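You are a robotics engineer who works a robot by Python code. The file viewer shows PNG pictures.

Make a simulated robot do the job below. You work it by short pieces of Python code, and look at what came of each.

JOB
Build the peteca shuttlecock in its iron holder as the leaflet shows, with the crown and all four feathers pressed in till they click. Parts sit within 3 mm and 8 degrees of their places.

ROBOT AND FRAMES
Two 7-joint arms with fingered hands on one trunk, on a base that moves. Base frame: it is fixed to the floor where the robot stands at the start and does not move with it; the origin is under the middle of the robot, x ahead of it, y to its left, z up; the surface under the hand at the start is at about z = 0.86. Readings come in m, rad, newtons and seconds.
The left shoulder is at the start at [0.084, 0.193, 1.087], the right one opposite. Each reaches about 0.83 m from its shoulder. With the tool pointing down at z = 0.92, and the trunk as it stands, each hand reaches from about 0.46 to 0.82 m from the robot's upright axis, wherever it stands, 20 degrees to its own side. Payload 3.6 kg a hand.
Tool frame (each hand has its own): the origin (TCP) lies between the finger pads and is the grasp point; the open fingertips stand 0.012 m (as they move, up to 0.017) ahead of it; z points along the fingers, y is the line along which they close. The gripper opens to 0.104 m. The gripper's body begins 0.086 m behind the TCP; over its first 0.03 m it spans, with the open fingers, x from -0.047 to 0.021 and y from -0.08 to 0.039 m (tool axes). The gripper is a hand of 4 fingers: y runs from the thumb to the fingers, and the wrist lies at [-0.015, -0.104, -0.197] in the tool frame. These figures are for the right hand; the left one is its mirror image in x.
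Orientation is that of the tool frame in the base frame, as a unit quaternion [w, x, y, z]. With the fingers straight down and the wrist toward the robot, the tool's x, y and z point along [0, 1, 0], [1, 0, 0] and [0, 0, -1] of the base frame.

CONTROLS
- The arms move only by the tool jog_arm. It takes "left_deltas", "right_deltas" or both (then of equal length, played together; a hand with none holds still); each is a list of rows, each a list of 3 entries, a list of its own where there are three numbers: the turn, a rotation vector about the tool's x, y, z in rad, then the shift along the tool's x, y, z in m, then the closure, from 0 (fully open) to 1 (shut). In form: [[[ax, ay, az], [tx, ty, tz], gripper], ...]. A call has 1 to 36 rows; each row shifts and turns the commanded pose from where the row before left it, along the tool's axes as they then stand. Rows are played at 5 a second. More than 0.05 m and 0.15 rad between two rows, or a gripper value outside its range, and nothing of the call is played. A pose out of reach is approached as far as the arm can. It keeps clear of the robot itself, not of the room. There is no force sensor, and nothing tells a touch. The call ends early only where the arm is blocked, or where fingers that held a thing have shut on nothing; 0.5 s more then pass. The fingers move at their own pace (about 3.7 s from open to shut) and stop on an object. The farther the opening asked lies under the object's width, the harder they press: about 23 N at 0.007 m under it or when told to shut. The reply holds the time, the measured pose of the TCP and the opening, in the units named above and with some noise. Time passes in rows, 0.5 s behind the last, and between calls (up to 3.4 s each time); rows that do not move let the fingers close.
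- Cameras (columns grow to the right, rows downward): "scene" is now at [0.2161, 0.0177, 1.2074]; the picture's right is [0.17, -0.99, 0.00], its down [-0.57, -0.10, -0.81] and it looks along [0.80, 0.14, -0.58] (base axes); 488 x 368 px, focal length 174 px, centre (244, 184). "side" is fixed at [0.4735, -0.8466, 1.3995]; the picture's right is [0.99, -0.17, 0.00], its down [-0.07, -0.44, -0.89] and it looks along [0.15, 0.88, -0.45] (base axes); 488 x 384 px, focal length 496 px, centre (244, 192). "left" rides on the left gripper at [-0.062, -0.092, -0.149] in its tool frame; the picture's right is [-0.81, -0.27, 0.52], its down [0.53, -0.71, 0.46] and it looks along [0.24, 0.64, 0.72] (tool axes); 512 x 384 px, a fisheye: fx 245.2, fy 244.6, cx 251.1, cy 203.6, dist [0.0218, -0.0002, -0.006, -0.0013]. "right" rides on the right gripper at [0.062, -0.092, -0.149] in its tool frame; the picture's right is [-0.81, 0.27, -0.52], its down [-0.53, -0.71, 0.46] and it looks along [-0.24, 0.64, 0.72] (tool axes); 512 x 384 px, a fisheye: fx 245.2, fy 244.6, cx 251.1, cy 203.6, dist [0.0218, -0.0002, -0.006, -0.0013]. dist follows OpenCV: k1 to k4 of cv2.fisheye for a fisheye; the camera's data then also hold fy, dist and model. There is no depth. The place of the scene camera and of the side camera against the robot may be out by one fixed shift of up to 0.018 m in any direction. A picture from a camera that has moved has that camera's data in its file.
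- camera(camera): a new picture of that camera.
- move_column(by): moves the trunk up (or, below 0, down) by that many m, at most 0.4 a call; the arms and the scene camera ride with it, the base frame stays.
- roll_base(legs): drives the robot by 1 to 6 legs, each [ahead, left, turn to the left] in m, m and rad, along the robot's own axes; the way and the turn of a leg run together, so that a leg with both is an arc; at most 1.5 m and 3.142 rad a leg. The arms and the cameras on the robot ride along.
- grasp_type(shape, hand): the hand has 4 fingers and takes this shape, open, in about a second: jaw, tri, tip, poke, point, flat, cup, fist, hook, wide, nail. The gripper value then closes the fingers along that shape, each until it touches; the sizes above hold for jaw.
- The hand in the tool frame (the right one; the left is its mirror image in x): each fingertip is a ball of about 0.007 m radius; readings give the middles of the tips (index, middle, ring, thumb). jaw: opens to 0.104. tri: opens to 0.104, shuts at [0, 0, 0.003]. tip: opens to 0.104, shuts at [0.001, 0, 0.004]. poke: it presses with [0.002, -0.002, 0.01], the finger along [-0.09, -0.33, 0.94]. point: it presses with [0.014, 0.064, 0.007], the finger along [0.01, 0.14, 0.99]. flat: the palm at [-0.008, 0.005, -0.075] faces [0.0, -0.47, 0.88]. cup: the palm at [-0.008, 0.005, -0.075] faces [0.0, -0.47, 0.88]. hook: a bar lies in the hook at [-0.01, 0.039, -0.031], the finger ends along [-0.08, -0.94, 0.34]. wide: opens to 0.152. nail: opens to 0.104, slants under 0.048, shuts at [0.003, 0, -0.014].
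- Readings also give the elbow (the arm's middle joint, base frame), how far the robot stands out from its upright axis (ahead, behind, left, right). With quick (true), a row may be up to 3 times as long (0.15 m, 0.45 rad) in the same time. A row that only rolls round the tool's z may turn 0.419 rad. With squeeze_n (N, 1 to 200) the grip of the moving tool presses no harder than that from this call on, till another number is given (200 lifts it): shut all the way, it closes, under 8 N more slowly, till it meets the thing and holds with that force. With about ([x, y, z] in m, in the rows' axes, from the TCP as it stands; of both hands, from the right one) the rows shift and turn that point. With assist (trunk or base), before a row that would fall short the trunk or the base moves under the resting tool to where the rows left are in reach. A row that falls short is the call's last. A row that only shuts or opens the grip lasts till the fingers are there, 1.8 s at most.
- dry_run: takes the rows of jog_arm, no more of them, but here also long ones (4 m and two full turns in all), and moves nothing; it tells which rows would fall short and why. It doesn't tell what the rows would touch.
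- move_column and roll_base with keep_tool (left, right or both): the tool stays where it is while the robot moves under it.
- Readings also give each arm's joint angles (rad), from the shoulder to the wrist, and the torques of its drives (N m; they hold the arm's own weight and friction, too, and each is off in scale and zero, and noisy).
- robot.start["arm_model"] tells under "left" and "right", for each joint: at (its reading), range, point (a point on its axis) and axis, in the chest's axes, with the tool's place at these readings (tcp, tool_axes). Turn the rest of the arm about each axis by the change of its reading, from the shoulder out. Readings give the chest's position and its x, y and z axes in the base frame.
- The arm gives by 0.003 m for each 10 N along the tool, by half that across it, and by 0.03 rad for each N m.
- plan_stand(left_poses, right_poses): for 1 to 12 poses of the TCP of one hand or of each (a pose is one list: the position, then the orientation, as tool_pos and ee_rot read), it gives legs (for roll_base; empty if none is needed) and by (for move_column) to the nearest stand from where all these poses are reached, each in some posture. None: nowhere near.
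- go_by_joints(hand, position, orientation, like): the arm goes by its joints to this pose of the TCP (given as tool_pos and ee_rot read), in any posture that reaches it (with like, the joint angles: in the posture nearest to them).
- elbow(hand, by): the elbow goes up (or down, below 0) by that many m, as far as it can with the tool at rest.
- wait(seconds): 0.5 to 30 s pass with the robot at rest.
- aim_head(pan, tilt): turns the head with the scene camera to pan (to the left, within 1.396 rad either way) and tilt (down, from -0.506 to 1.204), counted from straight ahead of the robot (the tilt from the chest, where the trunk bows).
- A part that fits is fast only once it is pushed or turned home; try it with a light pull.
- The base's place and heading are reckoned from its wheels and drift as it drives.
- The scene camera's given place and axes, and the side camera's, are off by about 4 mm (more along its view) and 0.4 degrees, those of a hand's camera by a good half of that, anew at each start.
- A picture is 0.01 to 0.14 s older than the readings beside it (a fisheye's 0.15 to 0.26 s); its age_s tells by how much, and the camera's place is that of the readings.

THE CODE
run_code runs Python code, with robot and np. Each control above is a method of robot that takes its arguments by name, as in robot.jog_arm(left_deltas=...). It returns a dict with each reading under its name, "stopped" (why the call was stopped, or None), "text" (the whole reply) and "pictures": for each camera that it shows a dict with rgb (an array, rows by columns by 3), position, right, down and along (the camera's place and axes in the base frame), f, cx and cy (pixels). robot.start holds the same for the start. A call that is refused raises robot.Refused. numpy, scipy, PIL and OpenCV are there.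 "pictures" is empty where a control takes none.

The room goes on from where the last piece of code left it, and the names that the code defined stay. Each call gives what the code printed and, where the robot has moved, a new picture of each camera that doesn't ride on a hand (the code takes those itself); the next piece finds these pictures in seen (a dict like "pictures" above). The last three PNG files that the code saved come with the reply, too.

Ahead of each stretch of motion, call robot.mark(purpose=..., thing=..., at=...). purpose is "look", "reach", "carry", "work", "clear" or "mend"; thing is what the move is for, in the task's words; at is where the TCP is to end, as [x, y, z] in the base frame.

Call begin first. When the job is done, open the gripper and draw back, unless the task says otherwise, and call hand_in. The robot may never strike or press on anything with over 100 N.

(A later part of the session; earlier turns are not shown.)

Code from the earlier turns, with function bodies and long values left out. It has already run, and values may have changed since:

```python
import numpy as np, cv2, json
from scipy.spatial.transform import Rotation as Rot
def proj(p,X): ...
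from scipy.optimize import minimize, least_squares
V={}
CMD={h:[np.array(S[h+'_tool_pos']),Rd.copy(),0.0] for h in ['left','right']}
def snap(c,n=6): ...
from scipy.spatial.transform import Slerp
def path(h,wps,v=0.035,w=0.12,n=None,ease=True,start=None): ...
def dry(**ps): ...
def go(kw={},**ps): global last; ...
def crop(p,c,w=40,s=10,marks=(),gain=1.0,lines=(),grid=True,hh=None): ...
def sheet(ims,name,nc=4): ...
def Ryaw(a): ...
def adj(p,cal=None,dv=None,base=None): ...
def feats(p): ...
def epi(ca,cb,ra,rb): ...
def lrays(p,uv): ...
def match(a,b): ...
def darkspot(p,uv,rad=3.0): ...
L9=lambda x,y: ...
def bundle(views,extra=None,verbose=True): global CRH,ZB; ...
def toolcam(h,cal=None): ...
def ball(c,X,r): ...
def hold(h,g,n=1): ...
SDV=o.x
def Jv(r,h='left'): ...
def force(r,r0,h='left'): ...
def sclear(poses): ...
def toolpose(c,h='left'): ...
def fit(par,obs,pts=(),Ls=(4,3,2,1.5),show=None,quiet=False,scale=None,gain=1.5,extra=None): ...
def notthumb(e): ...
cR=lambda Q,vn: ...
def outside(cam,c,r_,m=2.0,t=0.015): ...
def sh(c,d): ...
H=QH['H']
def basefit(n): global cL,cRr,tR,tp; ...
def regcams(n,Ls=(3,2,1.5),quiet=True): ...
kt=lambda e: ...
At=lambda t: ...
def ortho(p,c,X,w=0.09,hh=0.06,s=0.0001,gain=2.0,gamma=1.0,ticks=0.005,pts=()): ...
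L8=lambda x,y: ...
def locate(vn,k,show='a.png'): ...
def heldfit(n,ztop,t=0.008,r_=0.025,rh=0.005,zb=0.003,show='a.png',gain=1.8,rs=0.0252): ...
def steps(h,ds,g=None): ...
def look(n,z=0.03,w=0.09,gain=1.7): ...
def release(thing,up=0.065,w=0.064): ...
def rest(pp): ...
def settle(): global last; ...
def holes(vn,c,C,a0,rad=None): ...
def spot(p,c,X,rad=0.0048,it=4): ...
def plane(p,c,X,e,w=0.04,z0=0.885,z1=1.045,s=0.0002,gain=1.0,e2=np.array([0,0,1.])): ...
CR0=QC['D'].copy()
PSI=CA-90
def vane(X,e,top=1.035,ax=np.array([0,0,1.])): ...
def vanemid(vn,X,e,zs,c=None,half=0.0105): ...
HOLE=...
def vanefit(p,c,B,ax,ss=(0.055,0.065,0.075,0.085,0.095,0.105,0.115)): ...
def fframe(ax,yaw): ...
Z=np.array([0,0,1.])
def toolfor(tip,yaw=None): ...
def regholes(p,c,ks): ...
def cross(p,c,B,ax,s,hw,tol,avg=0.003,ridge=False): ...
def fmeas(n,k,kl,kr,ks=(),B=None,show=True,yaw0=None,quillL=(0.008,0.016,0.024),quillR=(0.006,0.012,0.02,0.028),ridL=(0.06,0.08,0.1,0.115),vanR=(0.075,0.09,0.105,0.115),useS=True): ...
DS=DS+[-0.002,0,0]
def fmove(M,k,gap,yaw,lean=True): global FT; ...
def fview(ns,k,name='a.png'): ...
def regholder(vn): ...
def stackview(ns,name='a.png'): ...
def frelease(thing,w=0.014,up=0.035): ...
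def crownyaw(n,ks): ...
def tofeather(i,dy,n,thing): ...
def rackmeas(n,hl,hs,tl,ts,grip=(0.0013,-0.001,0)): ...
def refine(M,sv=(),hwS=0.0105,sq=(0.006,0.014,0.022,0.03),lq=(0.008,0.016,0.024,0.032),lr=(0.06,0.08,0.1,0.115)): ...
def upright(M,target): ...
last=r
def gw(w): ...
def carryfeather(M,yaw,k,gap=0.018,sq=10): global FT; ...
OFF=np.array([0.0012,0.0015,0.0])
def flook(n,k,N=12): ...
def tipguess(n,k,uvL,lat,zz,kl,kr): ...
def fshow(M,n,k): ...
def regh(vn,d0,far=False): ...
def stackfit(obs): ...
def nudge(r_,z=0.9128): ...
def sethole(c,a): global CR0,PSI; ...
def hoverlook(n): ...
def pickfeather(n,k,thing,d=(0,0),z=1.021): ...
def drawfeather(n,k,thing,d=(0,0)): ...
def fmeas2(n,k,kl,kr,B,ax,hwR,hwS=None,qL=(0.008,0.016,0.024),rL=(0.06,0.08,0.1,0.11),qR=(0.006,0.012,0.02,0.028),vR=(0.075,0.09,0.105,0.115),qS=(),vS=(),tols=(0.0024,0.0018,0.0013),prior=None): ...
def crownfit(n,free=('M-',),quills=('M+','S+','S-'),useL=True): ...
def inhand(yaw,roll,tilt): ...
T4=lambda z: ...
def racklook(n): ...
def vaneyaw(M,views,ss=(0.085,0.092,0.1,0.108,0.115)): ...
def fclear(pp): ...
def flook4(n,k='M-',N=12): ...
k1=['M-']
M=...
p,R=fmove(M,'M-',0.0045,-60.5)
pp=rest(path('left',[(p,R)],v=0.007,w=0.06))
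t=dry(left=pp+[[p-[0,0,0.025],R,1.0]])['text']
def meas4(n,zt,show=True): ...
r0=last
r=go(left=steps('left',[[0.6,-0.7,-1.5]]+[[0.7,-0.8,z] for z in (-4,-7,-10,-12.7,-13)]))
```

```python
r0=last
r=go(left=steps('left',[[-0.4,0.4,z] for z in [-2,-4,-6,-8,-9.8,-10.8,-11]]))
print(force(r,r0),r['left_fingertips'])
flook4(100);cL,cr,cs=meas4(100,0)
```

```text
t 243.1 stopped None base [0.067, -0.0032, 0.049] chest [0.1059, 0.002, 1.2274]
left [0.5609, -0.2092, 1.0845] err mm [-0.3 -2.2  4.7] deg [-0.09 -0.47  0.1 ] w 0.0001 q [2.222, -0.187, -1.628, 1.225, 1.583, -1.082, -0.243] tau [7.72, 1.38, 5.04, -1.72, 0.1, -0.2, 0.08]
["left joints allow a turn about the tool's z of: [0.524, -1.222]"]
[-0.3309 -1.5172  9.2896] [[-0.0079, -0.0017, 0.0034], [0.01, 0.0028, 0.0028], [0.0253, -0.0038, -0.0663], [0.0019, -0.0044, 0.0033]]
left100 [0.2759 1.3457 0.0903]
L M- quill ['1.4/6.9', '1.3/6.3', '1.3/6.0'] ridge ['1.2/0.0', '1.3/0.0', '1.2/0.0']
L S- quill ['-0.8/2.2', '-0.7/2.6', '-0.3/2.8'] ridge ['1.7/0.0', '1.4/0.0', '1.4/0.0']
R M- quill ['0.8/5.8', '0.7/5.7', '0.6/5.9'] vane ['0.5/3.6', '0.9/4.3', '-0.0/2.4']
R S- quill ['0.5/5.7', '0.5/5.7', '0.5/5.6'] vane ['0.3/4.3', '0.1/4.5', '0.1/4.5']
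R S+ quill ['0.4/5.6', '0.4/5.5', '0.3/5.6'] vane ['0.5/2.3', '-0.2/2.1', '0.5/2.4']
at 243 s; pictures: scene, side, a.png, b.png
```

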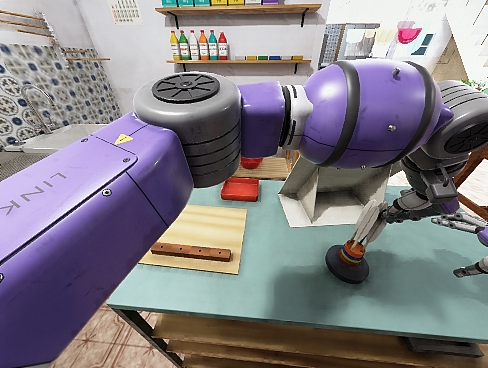

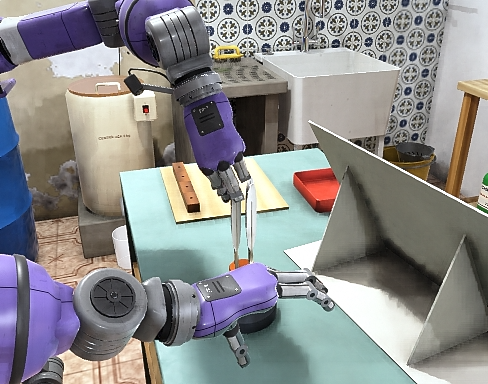

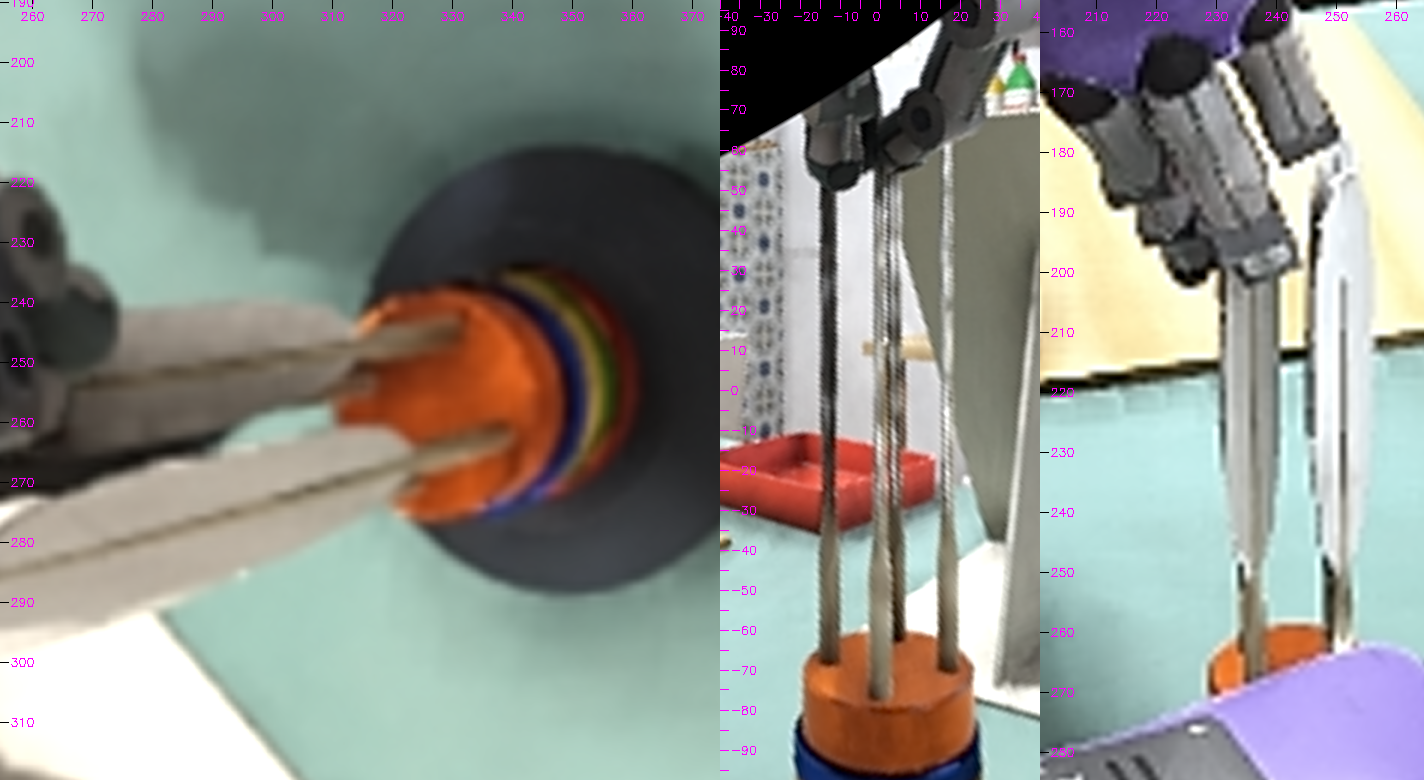

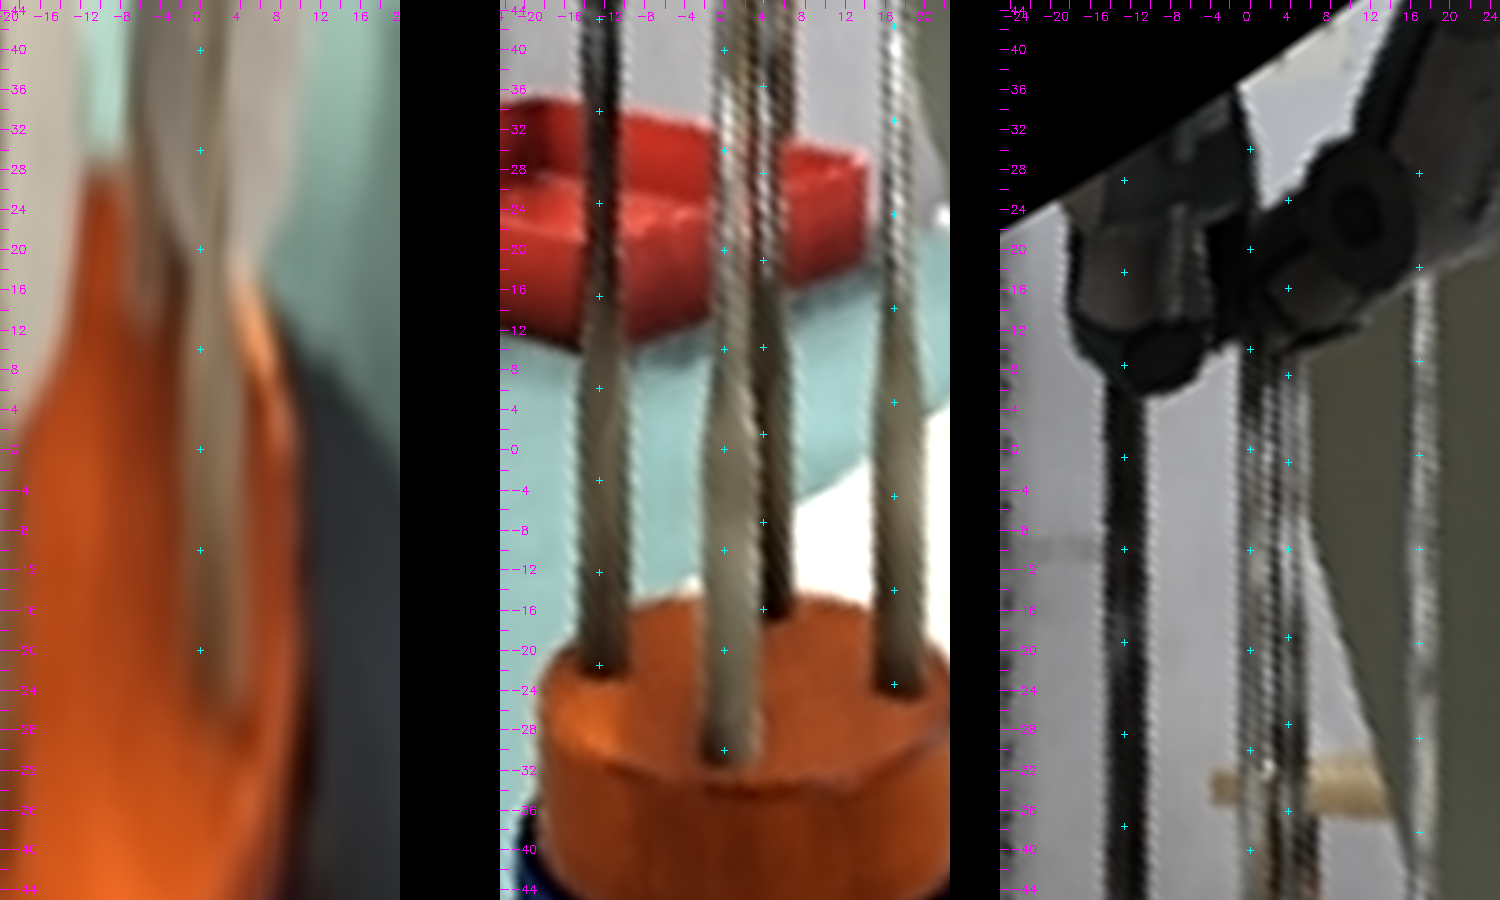

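```python
r=go(left=steps('left',[[0,0,z] for z in [-1.4,-2.4,-2.4,-0.5,2.5,5.5,8,9.3,9.5]]))
print(force(r,r0),r['left_fingertips'])
for c in ['left','right','side']: V[c+'101']=snap(c,10)
stackview([99,100,101])
```

```text
t 245.1 stopped None base [0.067, -0.0032, 0.049] chest [0.1085, 0.001, 1.2255]
left [0.5612, -0.208, 1.0907] err mm [ 0.  -1.   1.4] deg [ 0.15 -0.34  0.04] w 0.0001 q [2.197, -0.185, -1.574, 1.222, 1.545, -1.134, -0.25] tau [11.06, 2.27, 9.95, -1.99, -0.19, 0.56, 0.07]
["left joints allow a turn about the tool's z of: [0.524, -1.222]"]
[ 0.9985 -1.0186 -1.8049] [[-0.0079, -0.0017, 0.0034], [0.0091, 0.0045, 0.0041], [0.0253, -0.0038, -0.0663], [0.0005, -0.0052, 0.0029]]
at 245 s; pictures: scene, side, a.png
```

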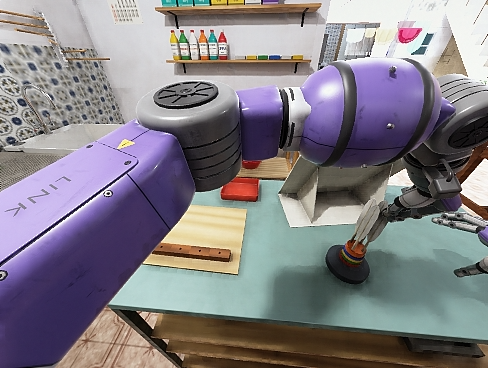

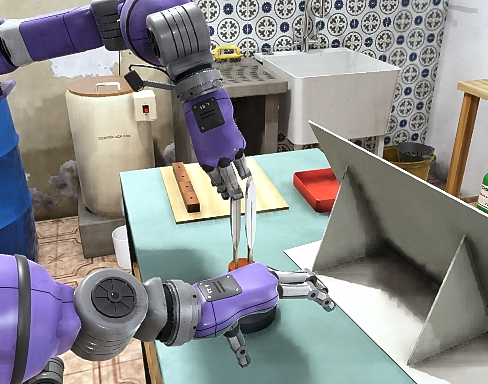

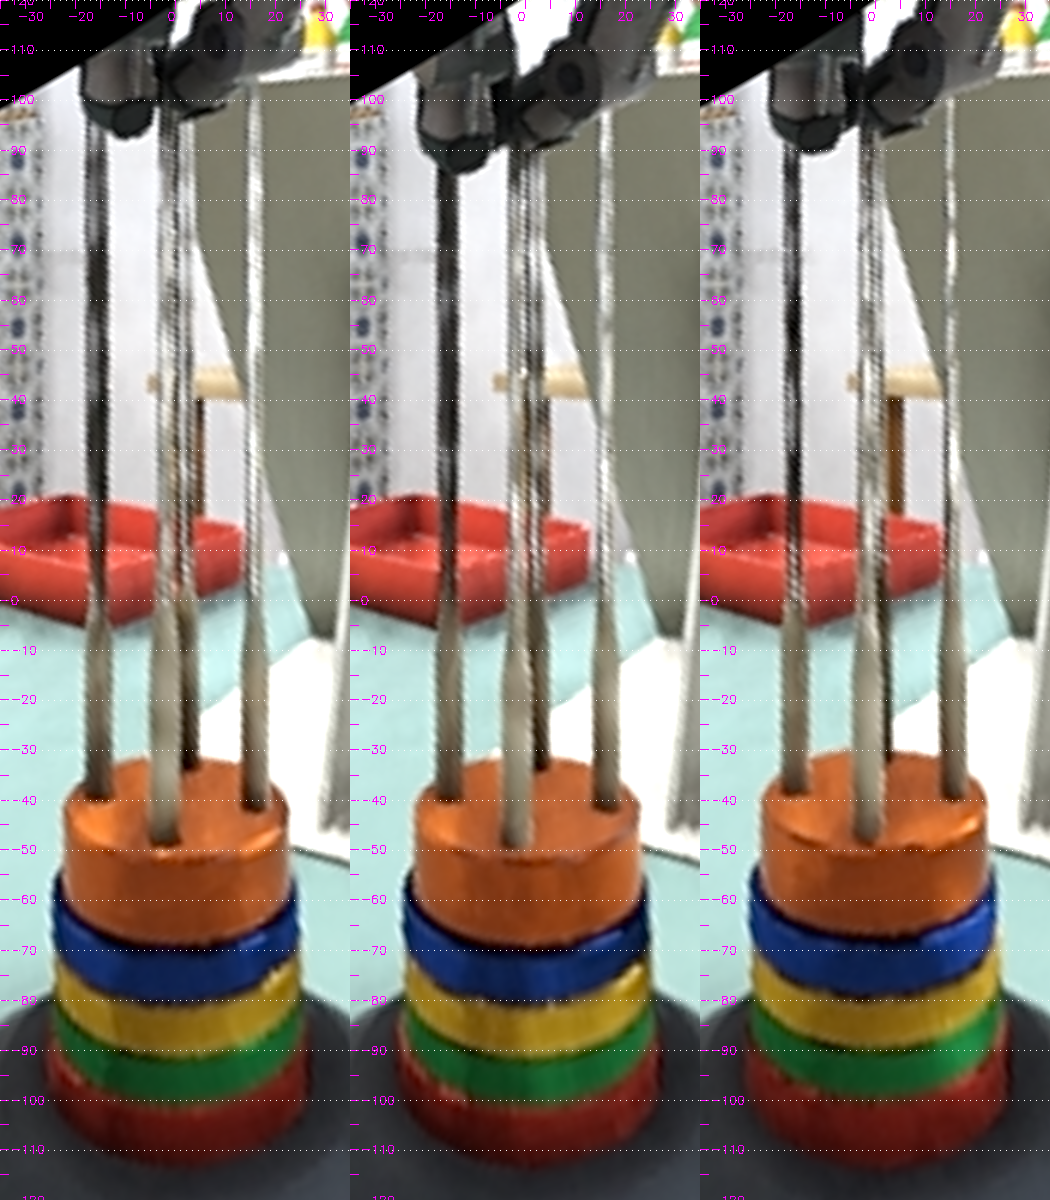

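```python
r=go(left=steps('left',[[0,0,z] for z in [-1.3,-2.5,-2.8]]));print(force(r,r0))
out=-np.array([np.cos(np.radians(42)),np.sin(np.radians(42)),0])
robot.mark(purpose='clear',thing='fourth feather',at=[float(x) for x in CMD['left'][0]+out*0.05+[0,0,0.03]])
r=go(left=steps('left',[out*s for s in (0.3,1.7,4.2,7.2,10,11.7,12)],g=gw(0.013)));print(r['left_fingertips'])
flook4(102);stackview([99,101,102],'b.png')
```

```text
t 246.1 stopped None base [0.067, -0.0032, 0.049] chest [0.1084, 0.001, 1.2256]
left [0.5613, -0.2076, 1.0872] err mm [ 0.1 -0.6  0.7] deg [ 0.15 -0.34  0.04] w 0.0001 q [2.192, -0.185, -1.576, 1.223, 1.539, -1.129, -0.248] tau [10.4, 2.38, 9.15, -1.54, -0.34, 0.59, 0.12]
["left joints allow a turn about the tool's z of: [0.524, -1.222]"]
[ 0.0424 -0.3981  0.341 ]
t 249.0 stopped None base [0.067, -0.0032, 0.049] chest [0.1084, 0.001, 1.2256]
left [0.5529, -0.2156, 1.0871] err mm [ 0.6 -0.5  0.6] deg [ 0.15 -0.34  0.04] w 0.0117 q [2.197, -0.204, -1.576, 1.234, 1.529, -1.133, -0.215] tau [10.81, 2.0, 9.7, -2.1, -0.26, 0.62, 0.02]
["left joints allow a turn about the tool's z of: [0.524, -1.047]"]
[[-0.0093, 0.0129, 0.0039], [0.0098, 0.0136, 0.0044], [0.0246, -0.0064, -0.0557], [0.0001, -0.0134, 0.0032]]
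at 249 s; pictures: scene, side, a.png, b.png
```

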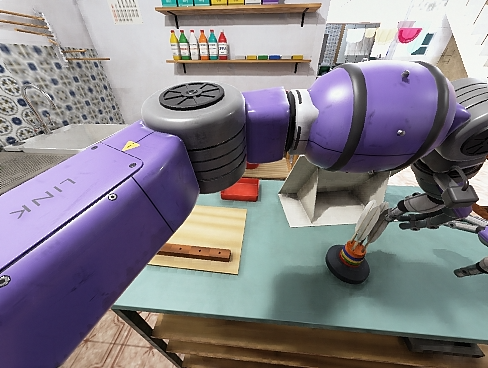

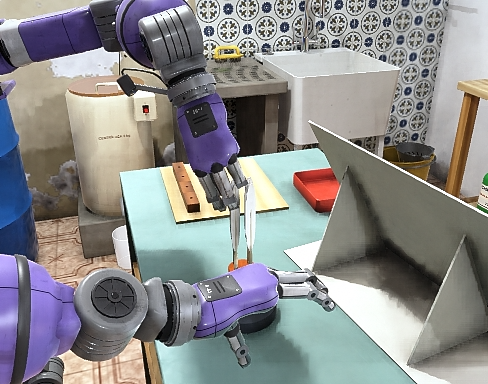

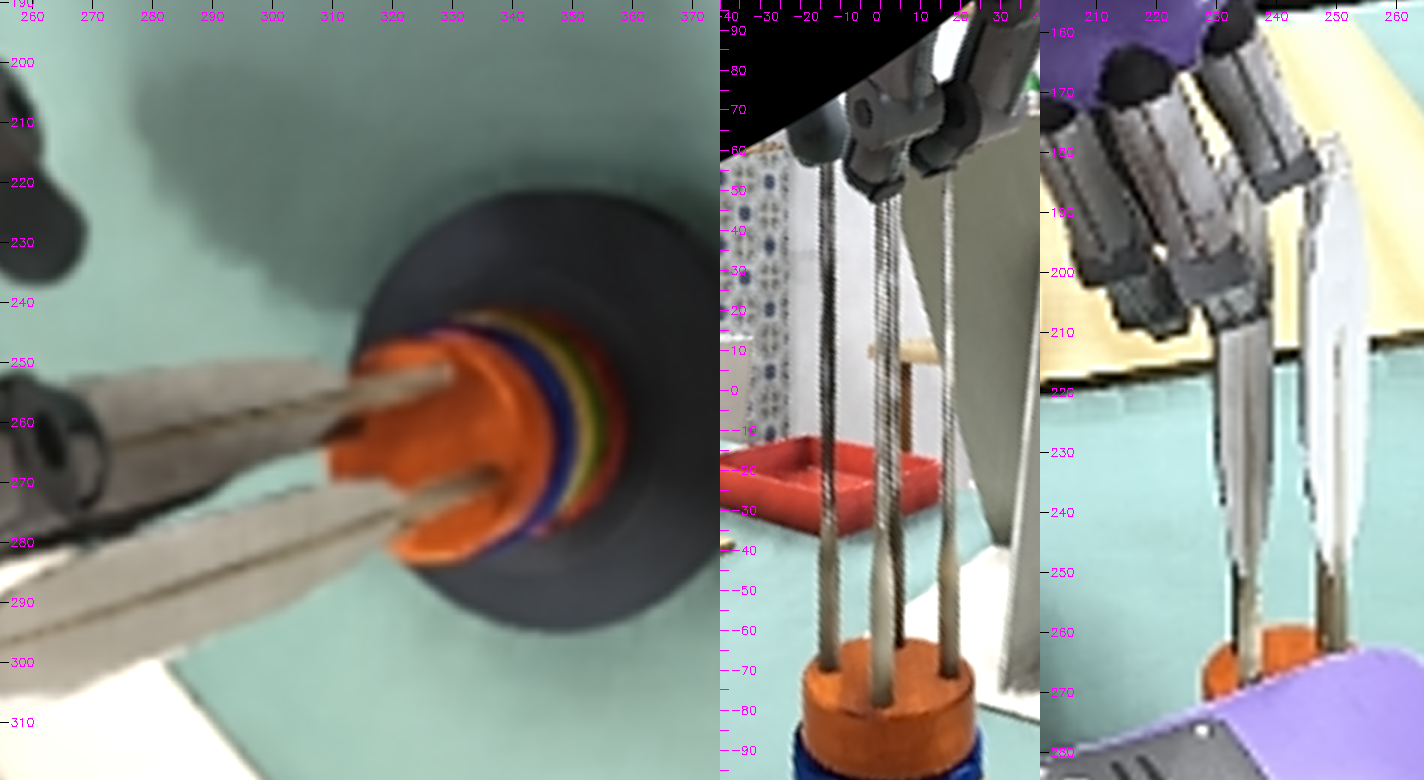

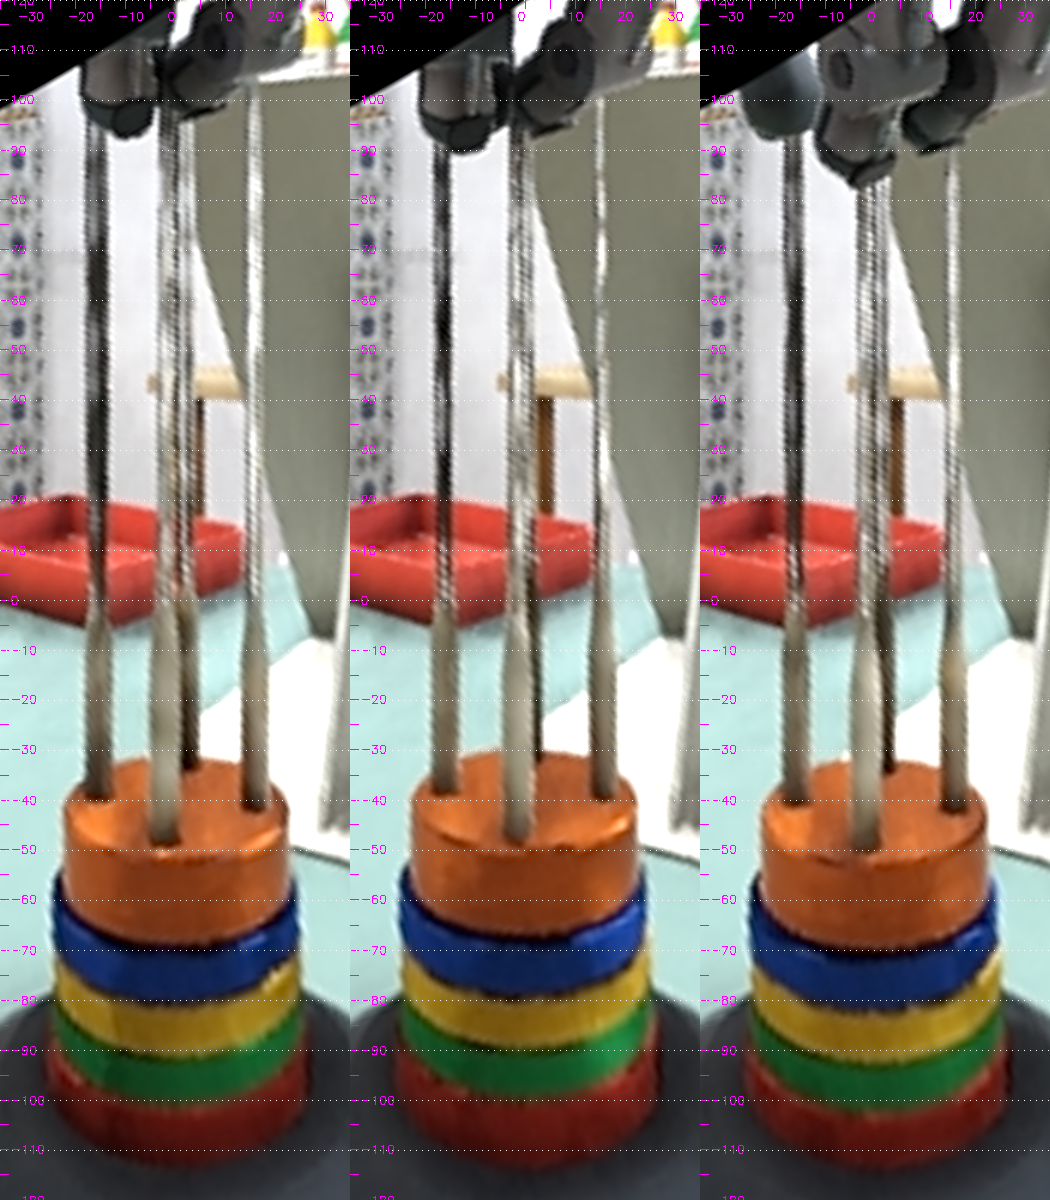

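```python
p1,R1,_=CMD['left'];Re=Ryaw(-45);sl=Slerp([0,1],Rot.from_matrix([R1,Re]));pe=np.array([0.52,0.0,1.15])
robot.mark(purpose='clear',thing='peteca shuttlecock',at=[float(x) for x in pe])
pp=rest(path('left',[(p1+out*0.016+[0,0,0.01],R1,gw(0.015)),(p1+out*0.026+[0,0.004,0.058],sl(0.08).as_matrix(),gw(0.025)),([0.523,-0.15,1.165],sl(0.4).as_matrix(),gw(0.06)),(pe,Re,0.0)],v=0.02))
F=fframe(Z,PSI);oth=np.array([HOLE[k]+F[:,1]*t+Z*z for k in HOLE for t in np.linspace(-0.0105,0.0105,7) for z in np.arange(0.1,0.151,0.005)])
print([int(min(np.linalg.norm(oth-(p+R@np.array([x,s*(0.007+(1-g)*0.051),0.004])),axis=1).min() for x,s in [(-0.009,1),(0.009,1),(0,-1)])*1000-7) for p,R,g in pp])
sclear(pp);t=dry(left=pp)['text'];assert 'every row' in t
r=go(left=pp);print(r['left_fingertips'])
for c in ['left','right','side','scene']: V[c+'103']=snap(c,14)
stackview([81,103],'b.png')
cL=adj(V['left103'])
sheet([crop(V['left103'],proj(cL,CR0+Z*0.04),150,5,gain=1.1),crop(V['side103'],(243,225),60,7,hh=107),crop(V['scene103'],(362,240),90,8,gain=1.2)],'a.png')
```

```text
[6, 12, 20, 37, 48, 47, 47, 50, 52, 58, 66, 74, 85, 97, 111, 122, 127, 128, 128]
stand clearance [210, 217, 218, 219, 219, 215, 209, 202, 194, 187, 180, 172, 165, 157, 151, 148, 148, 148, 148]
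every row is in reach
left fingertips at the last pose, as now bent (base frame): [[0.523, -0.017, 1.146], [0.536, -0.005, 1.146], [0.532, 0.022, 1.206], [0.51, 0.009, 1.147]]
t 252.9 stopped None base [0.067, -0.0032, 0.049] chest [0.1079, 0.0014, 1.226]
left [0.5189, -0.0021, 1.1502] err mm [-1.1 -2.1  0.2] deg [-0.11 -0.04  0.18] w 0.0975 q [2.276, 0.592, -1.489, 1.977, 1.527, -1.161, 0.641] tau [9.83, 0.24, 10.61, -2.34, -0.32, 0.59, 0.03]
["left joints allow a turn about the tool's z of: [2.967, -3.142]"]
[[-0.0092, 0.0537, 0.0041], [0.0076, 0.0584, 0.0039], [0.0246, -0.0064, -0.0557], [-0.0012, -0.0585, 0.0018]]
at 258 s; pictures: scene, side, b.png
```

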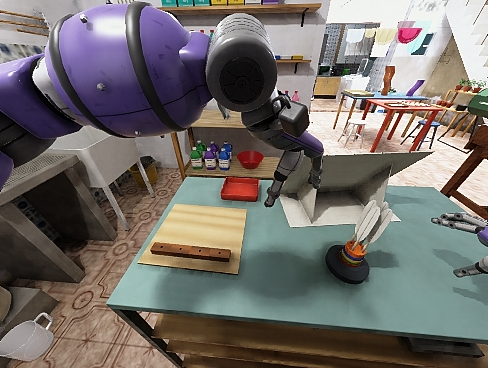

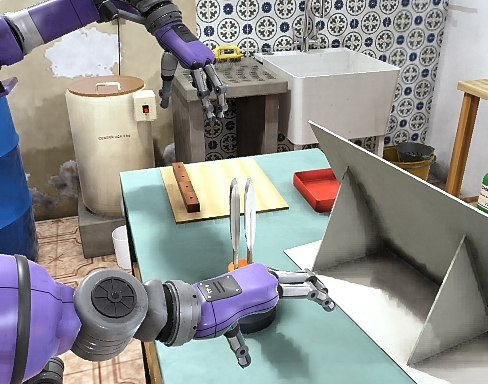

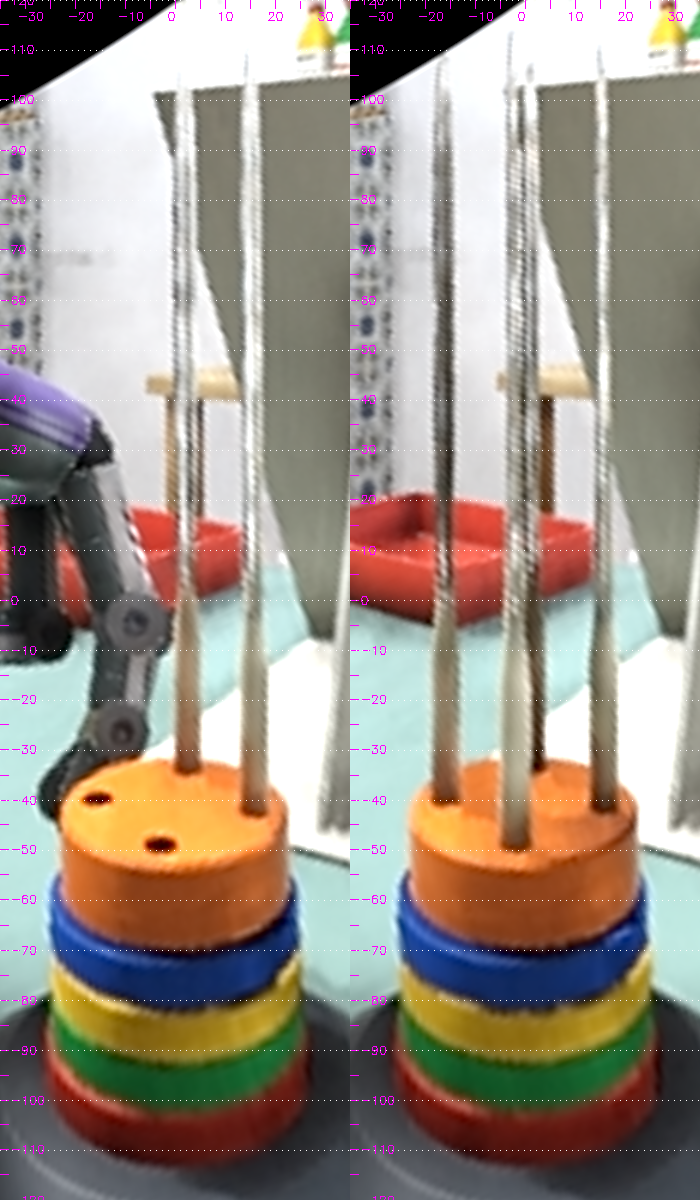

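```python
for c in ['left','right','side','scene']: V[c+'104']=snap(c,14)
cr=regholder('right104');cL=regh('left104',-OFF);cs=sh(adj(V['side104'],dv=SDV),DS);csc=regh('scene104',np.array([0.005,0.002,0]))
best=[]
pr_=V['right104']
P=lambda v,i:np.r_[v[:2],0.9544]+0.016*np.array([np.cos(v[2]+i*np.pi/2),np.sin(v[2]+i*np.pi/2),0])
v=np.array([0.579,-0.1945,np.radians(42)])
for it in range(3):
    O=[(i,)+cross(pr_,cr,P(v,i),Z,s,0.0027,0.002) for i in (1,2,3) for s in (0.006,0.012)]+[(i,)+cross(V['left104'],cL,P(v,i),Z,s,0.003,0.002) for i in (1,2) for s in (0.01,0.018)]
    v=least_squares(lambda v:[(P(v,o[0])-o[1])@o[2]/0.0003 for o in O],v,x_scale=[.001,.001,.05],loss='soft_l1').x
sethole([*v[:2],0.9544],np.degrees(v[2]));print('crown - holder mm',(CR0-H)[:2]*1000,'hole line deg',np.degrees(v[2]))
for k in ['S-','M-','S+']:
    az=np.degrees(np.arctan2(*(HOLE[k]-cr['position'])[[1,0]]))
    print(k,'offset/width',['%.1f/%.1f'%(o[3]*1000,o[2]*1000) for o in [cross(pr_,cr,HOLE[k],Z,s,0.0017,0.0013) for s in (0.09,0.11,0.125)]],'width if parallel %.1f'%(21*abs(np.sin(np.radians(az-PSI-90)))))
t=fframe(Z,PSI)[:,1];L=lambda c:[proj(c,vane(HOLE[k]+Z*0.15,t)) for k in HOLE]
sheet([crop(V['left104'],proj(cL,CR0+Z*0.05),150,5,gain=1.1,lines=L(cL)),crop(V['left104'],proj(cL,CR0+Z*0.05),150,5,gain=1.1)],'d.png')
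sheet([crop(V['side104'],(243,222),44,7,hh=107,lines=L(cs)),crop(V['side104'],(243,222),44,7,hh=107),crop(V['scene104'],(362,240),90,8,gain=1.2)],'e.png')
```

```text
left104 [-2.9121 -0.5022  0.0448]
scene104 [5.888  2.1485 0.2036]
crown - holder mm [-0.5302  0.4607] hole line deg 41.315302743004544
S- offset/width ['-0.4/4.0', '-0.5/4.2', '-0.6/4.0'] width if parallel 3.7
M- offset/width ['-0.3/2.7', '-0.3/2.9', '0.1/4.0'] width if parallel 2.4
S+ offset/width ['-0.1/2.0', '-0.3/1.9', '-0.5/2.1'] width if parallel 0.8
at 264 s; pictures: d.png
```

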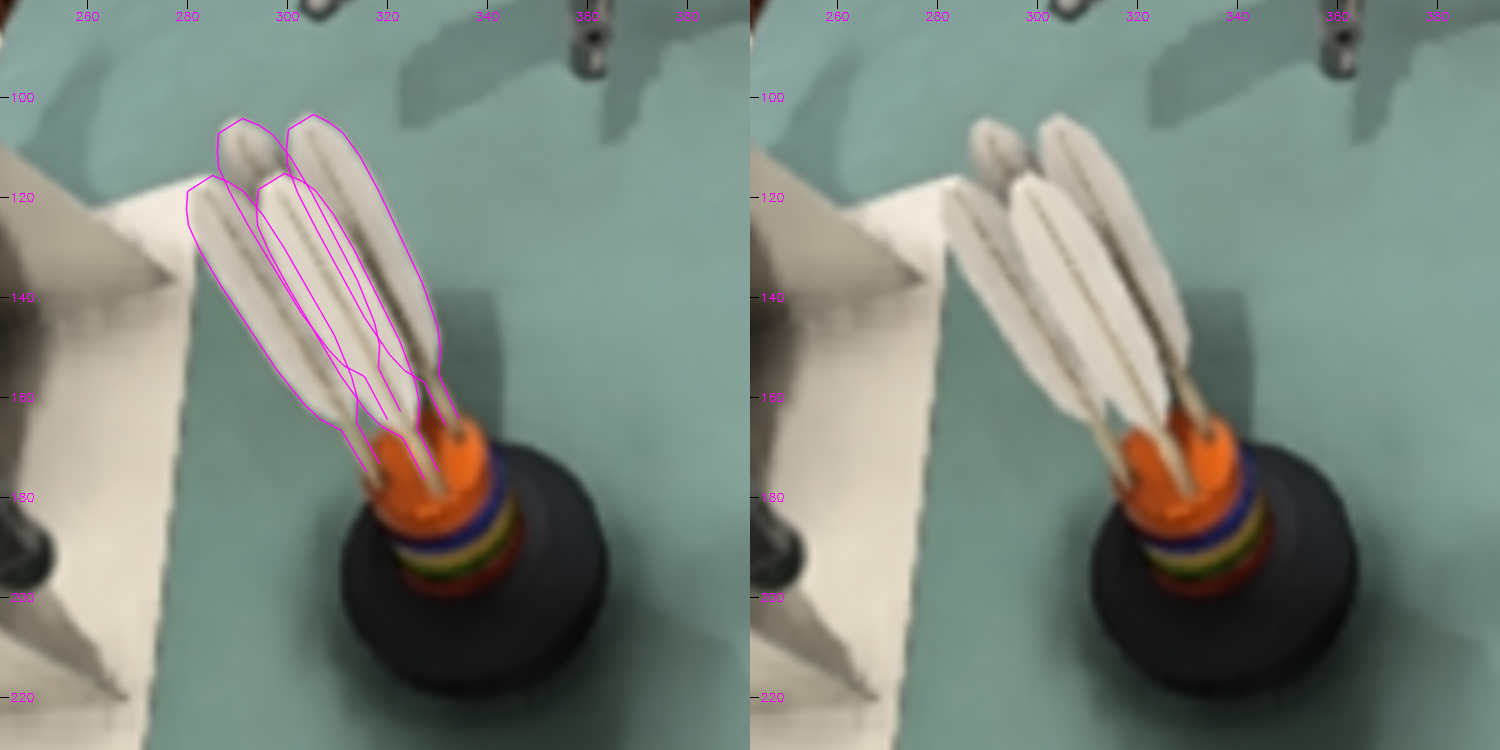

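Request:
hand_in()

```text
Handed in.
```

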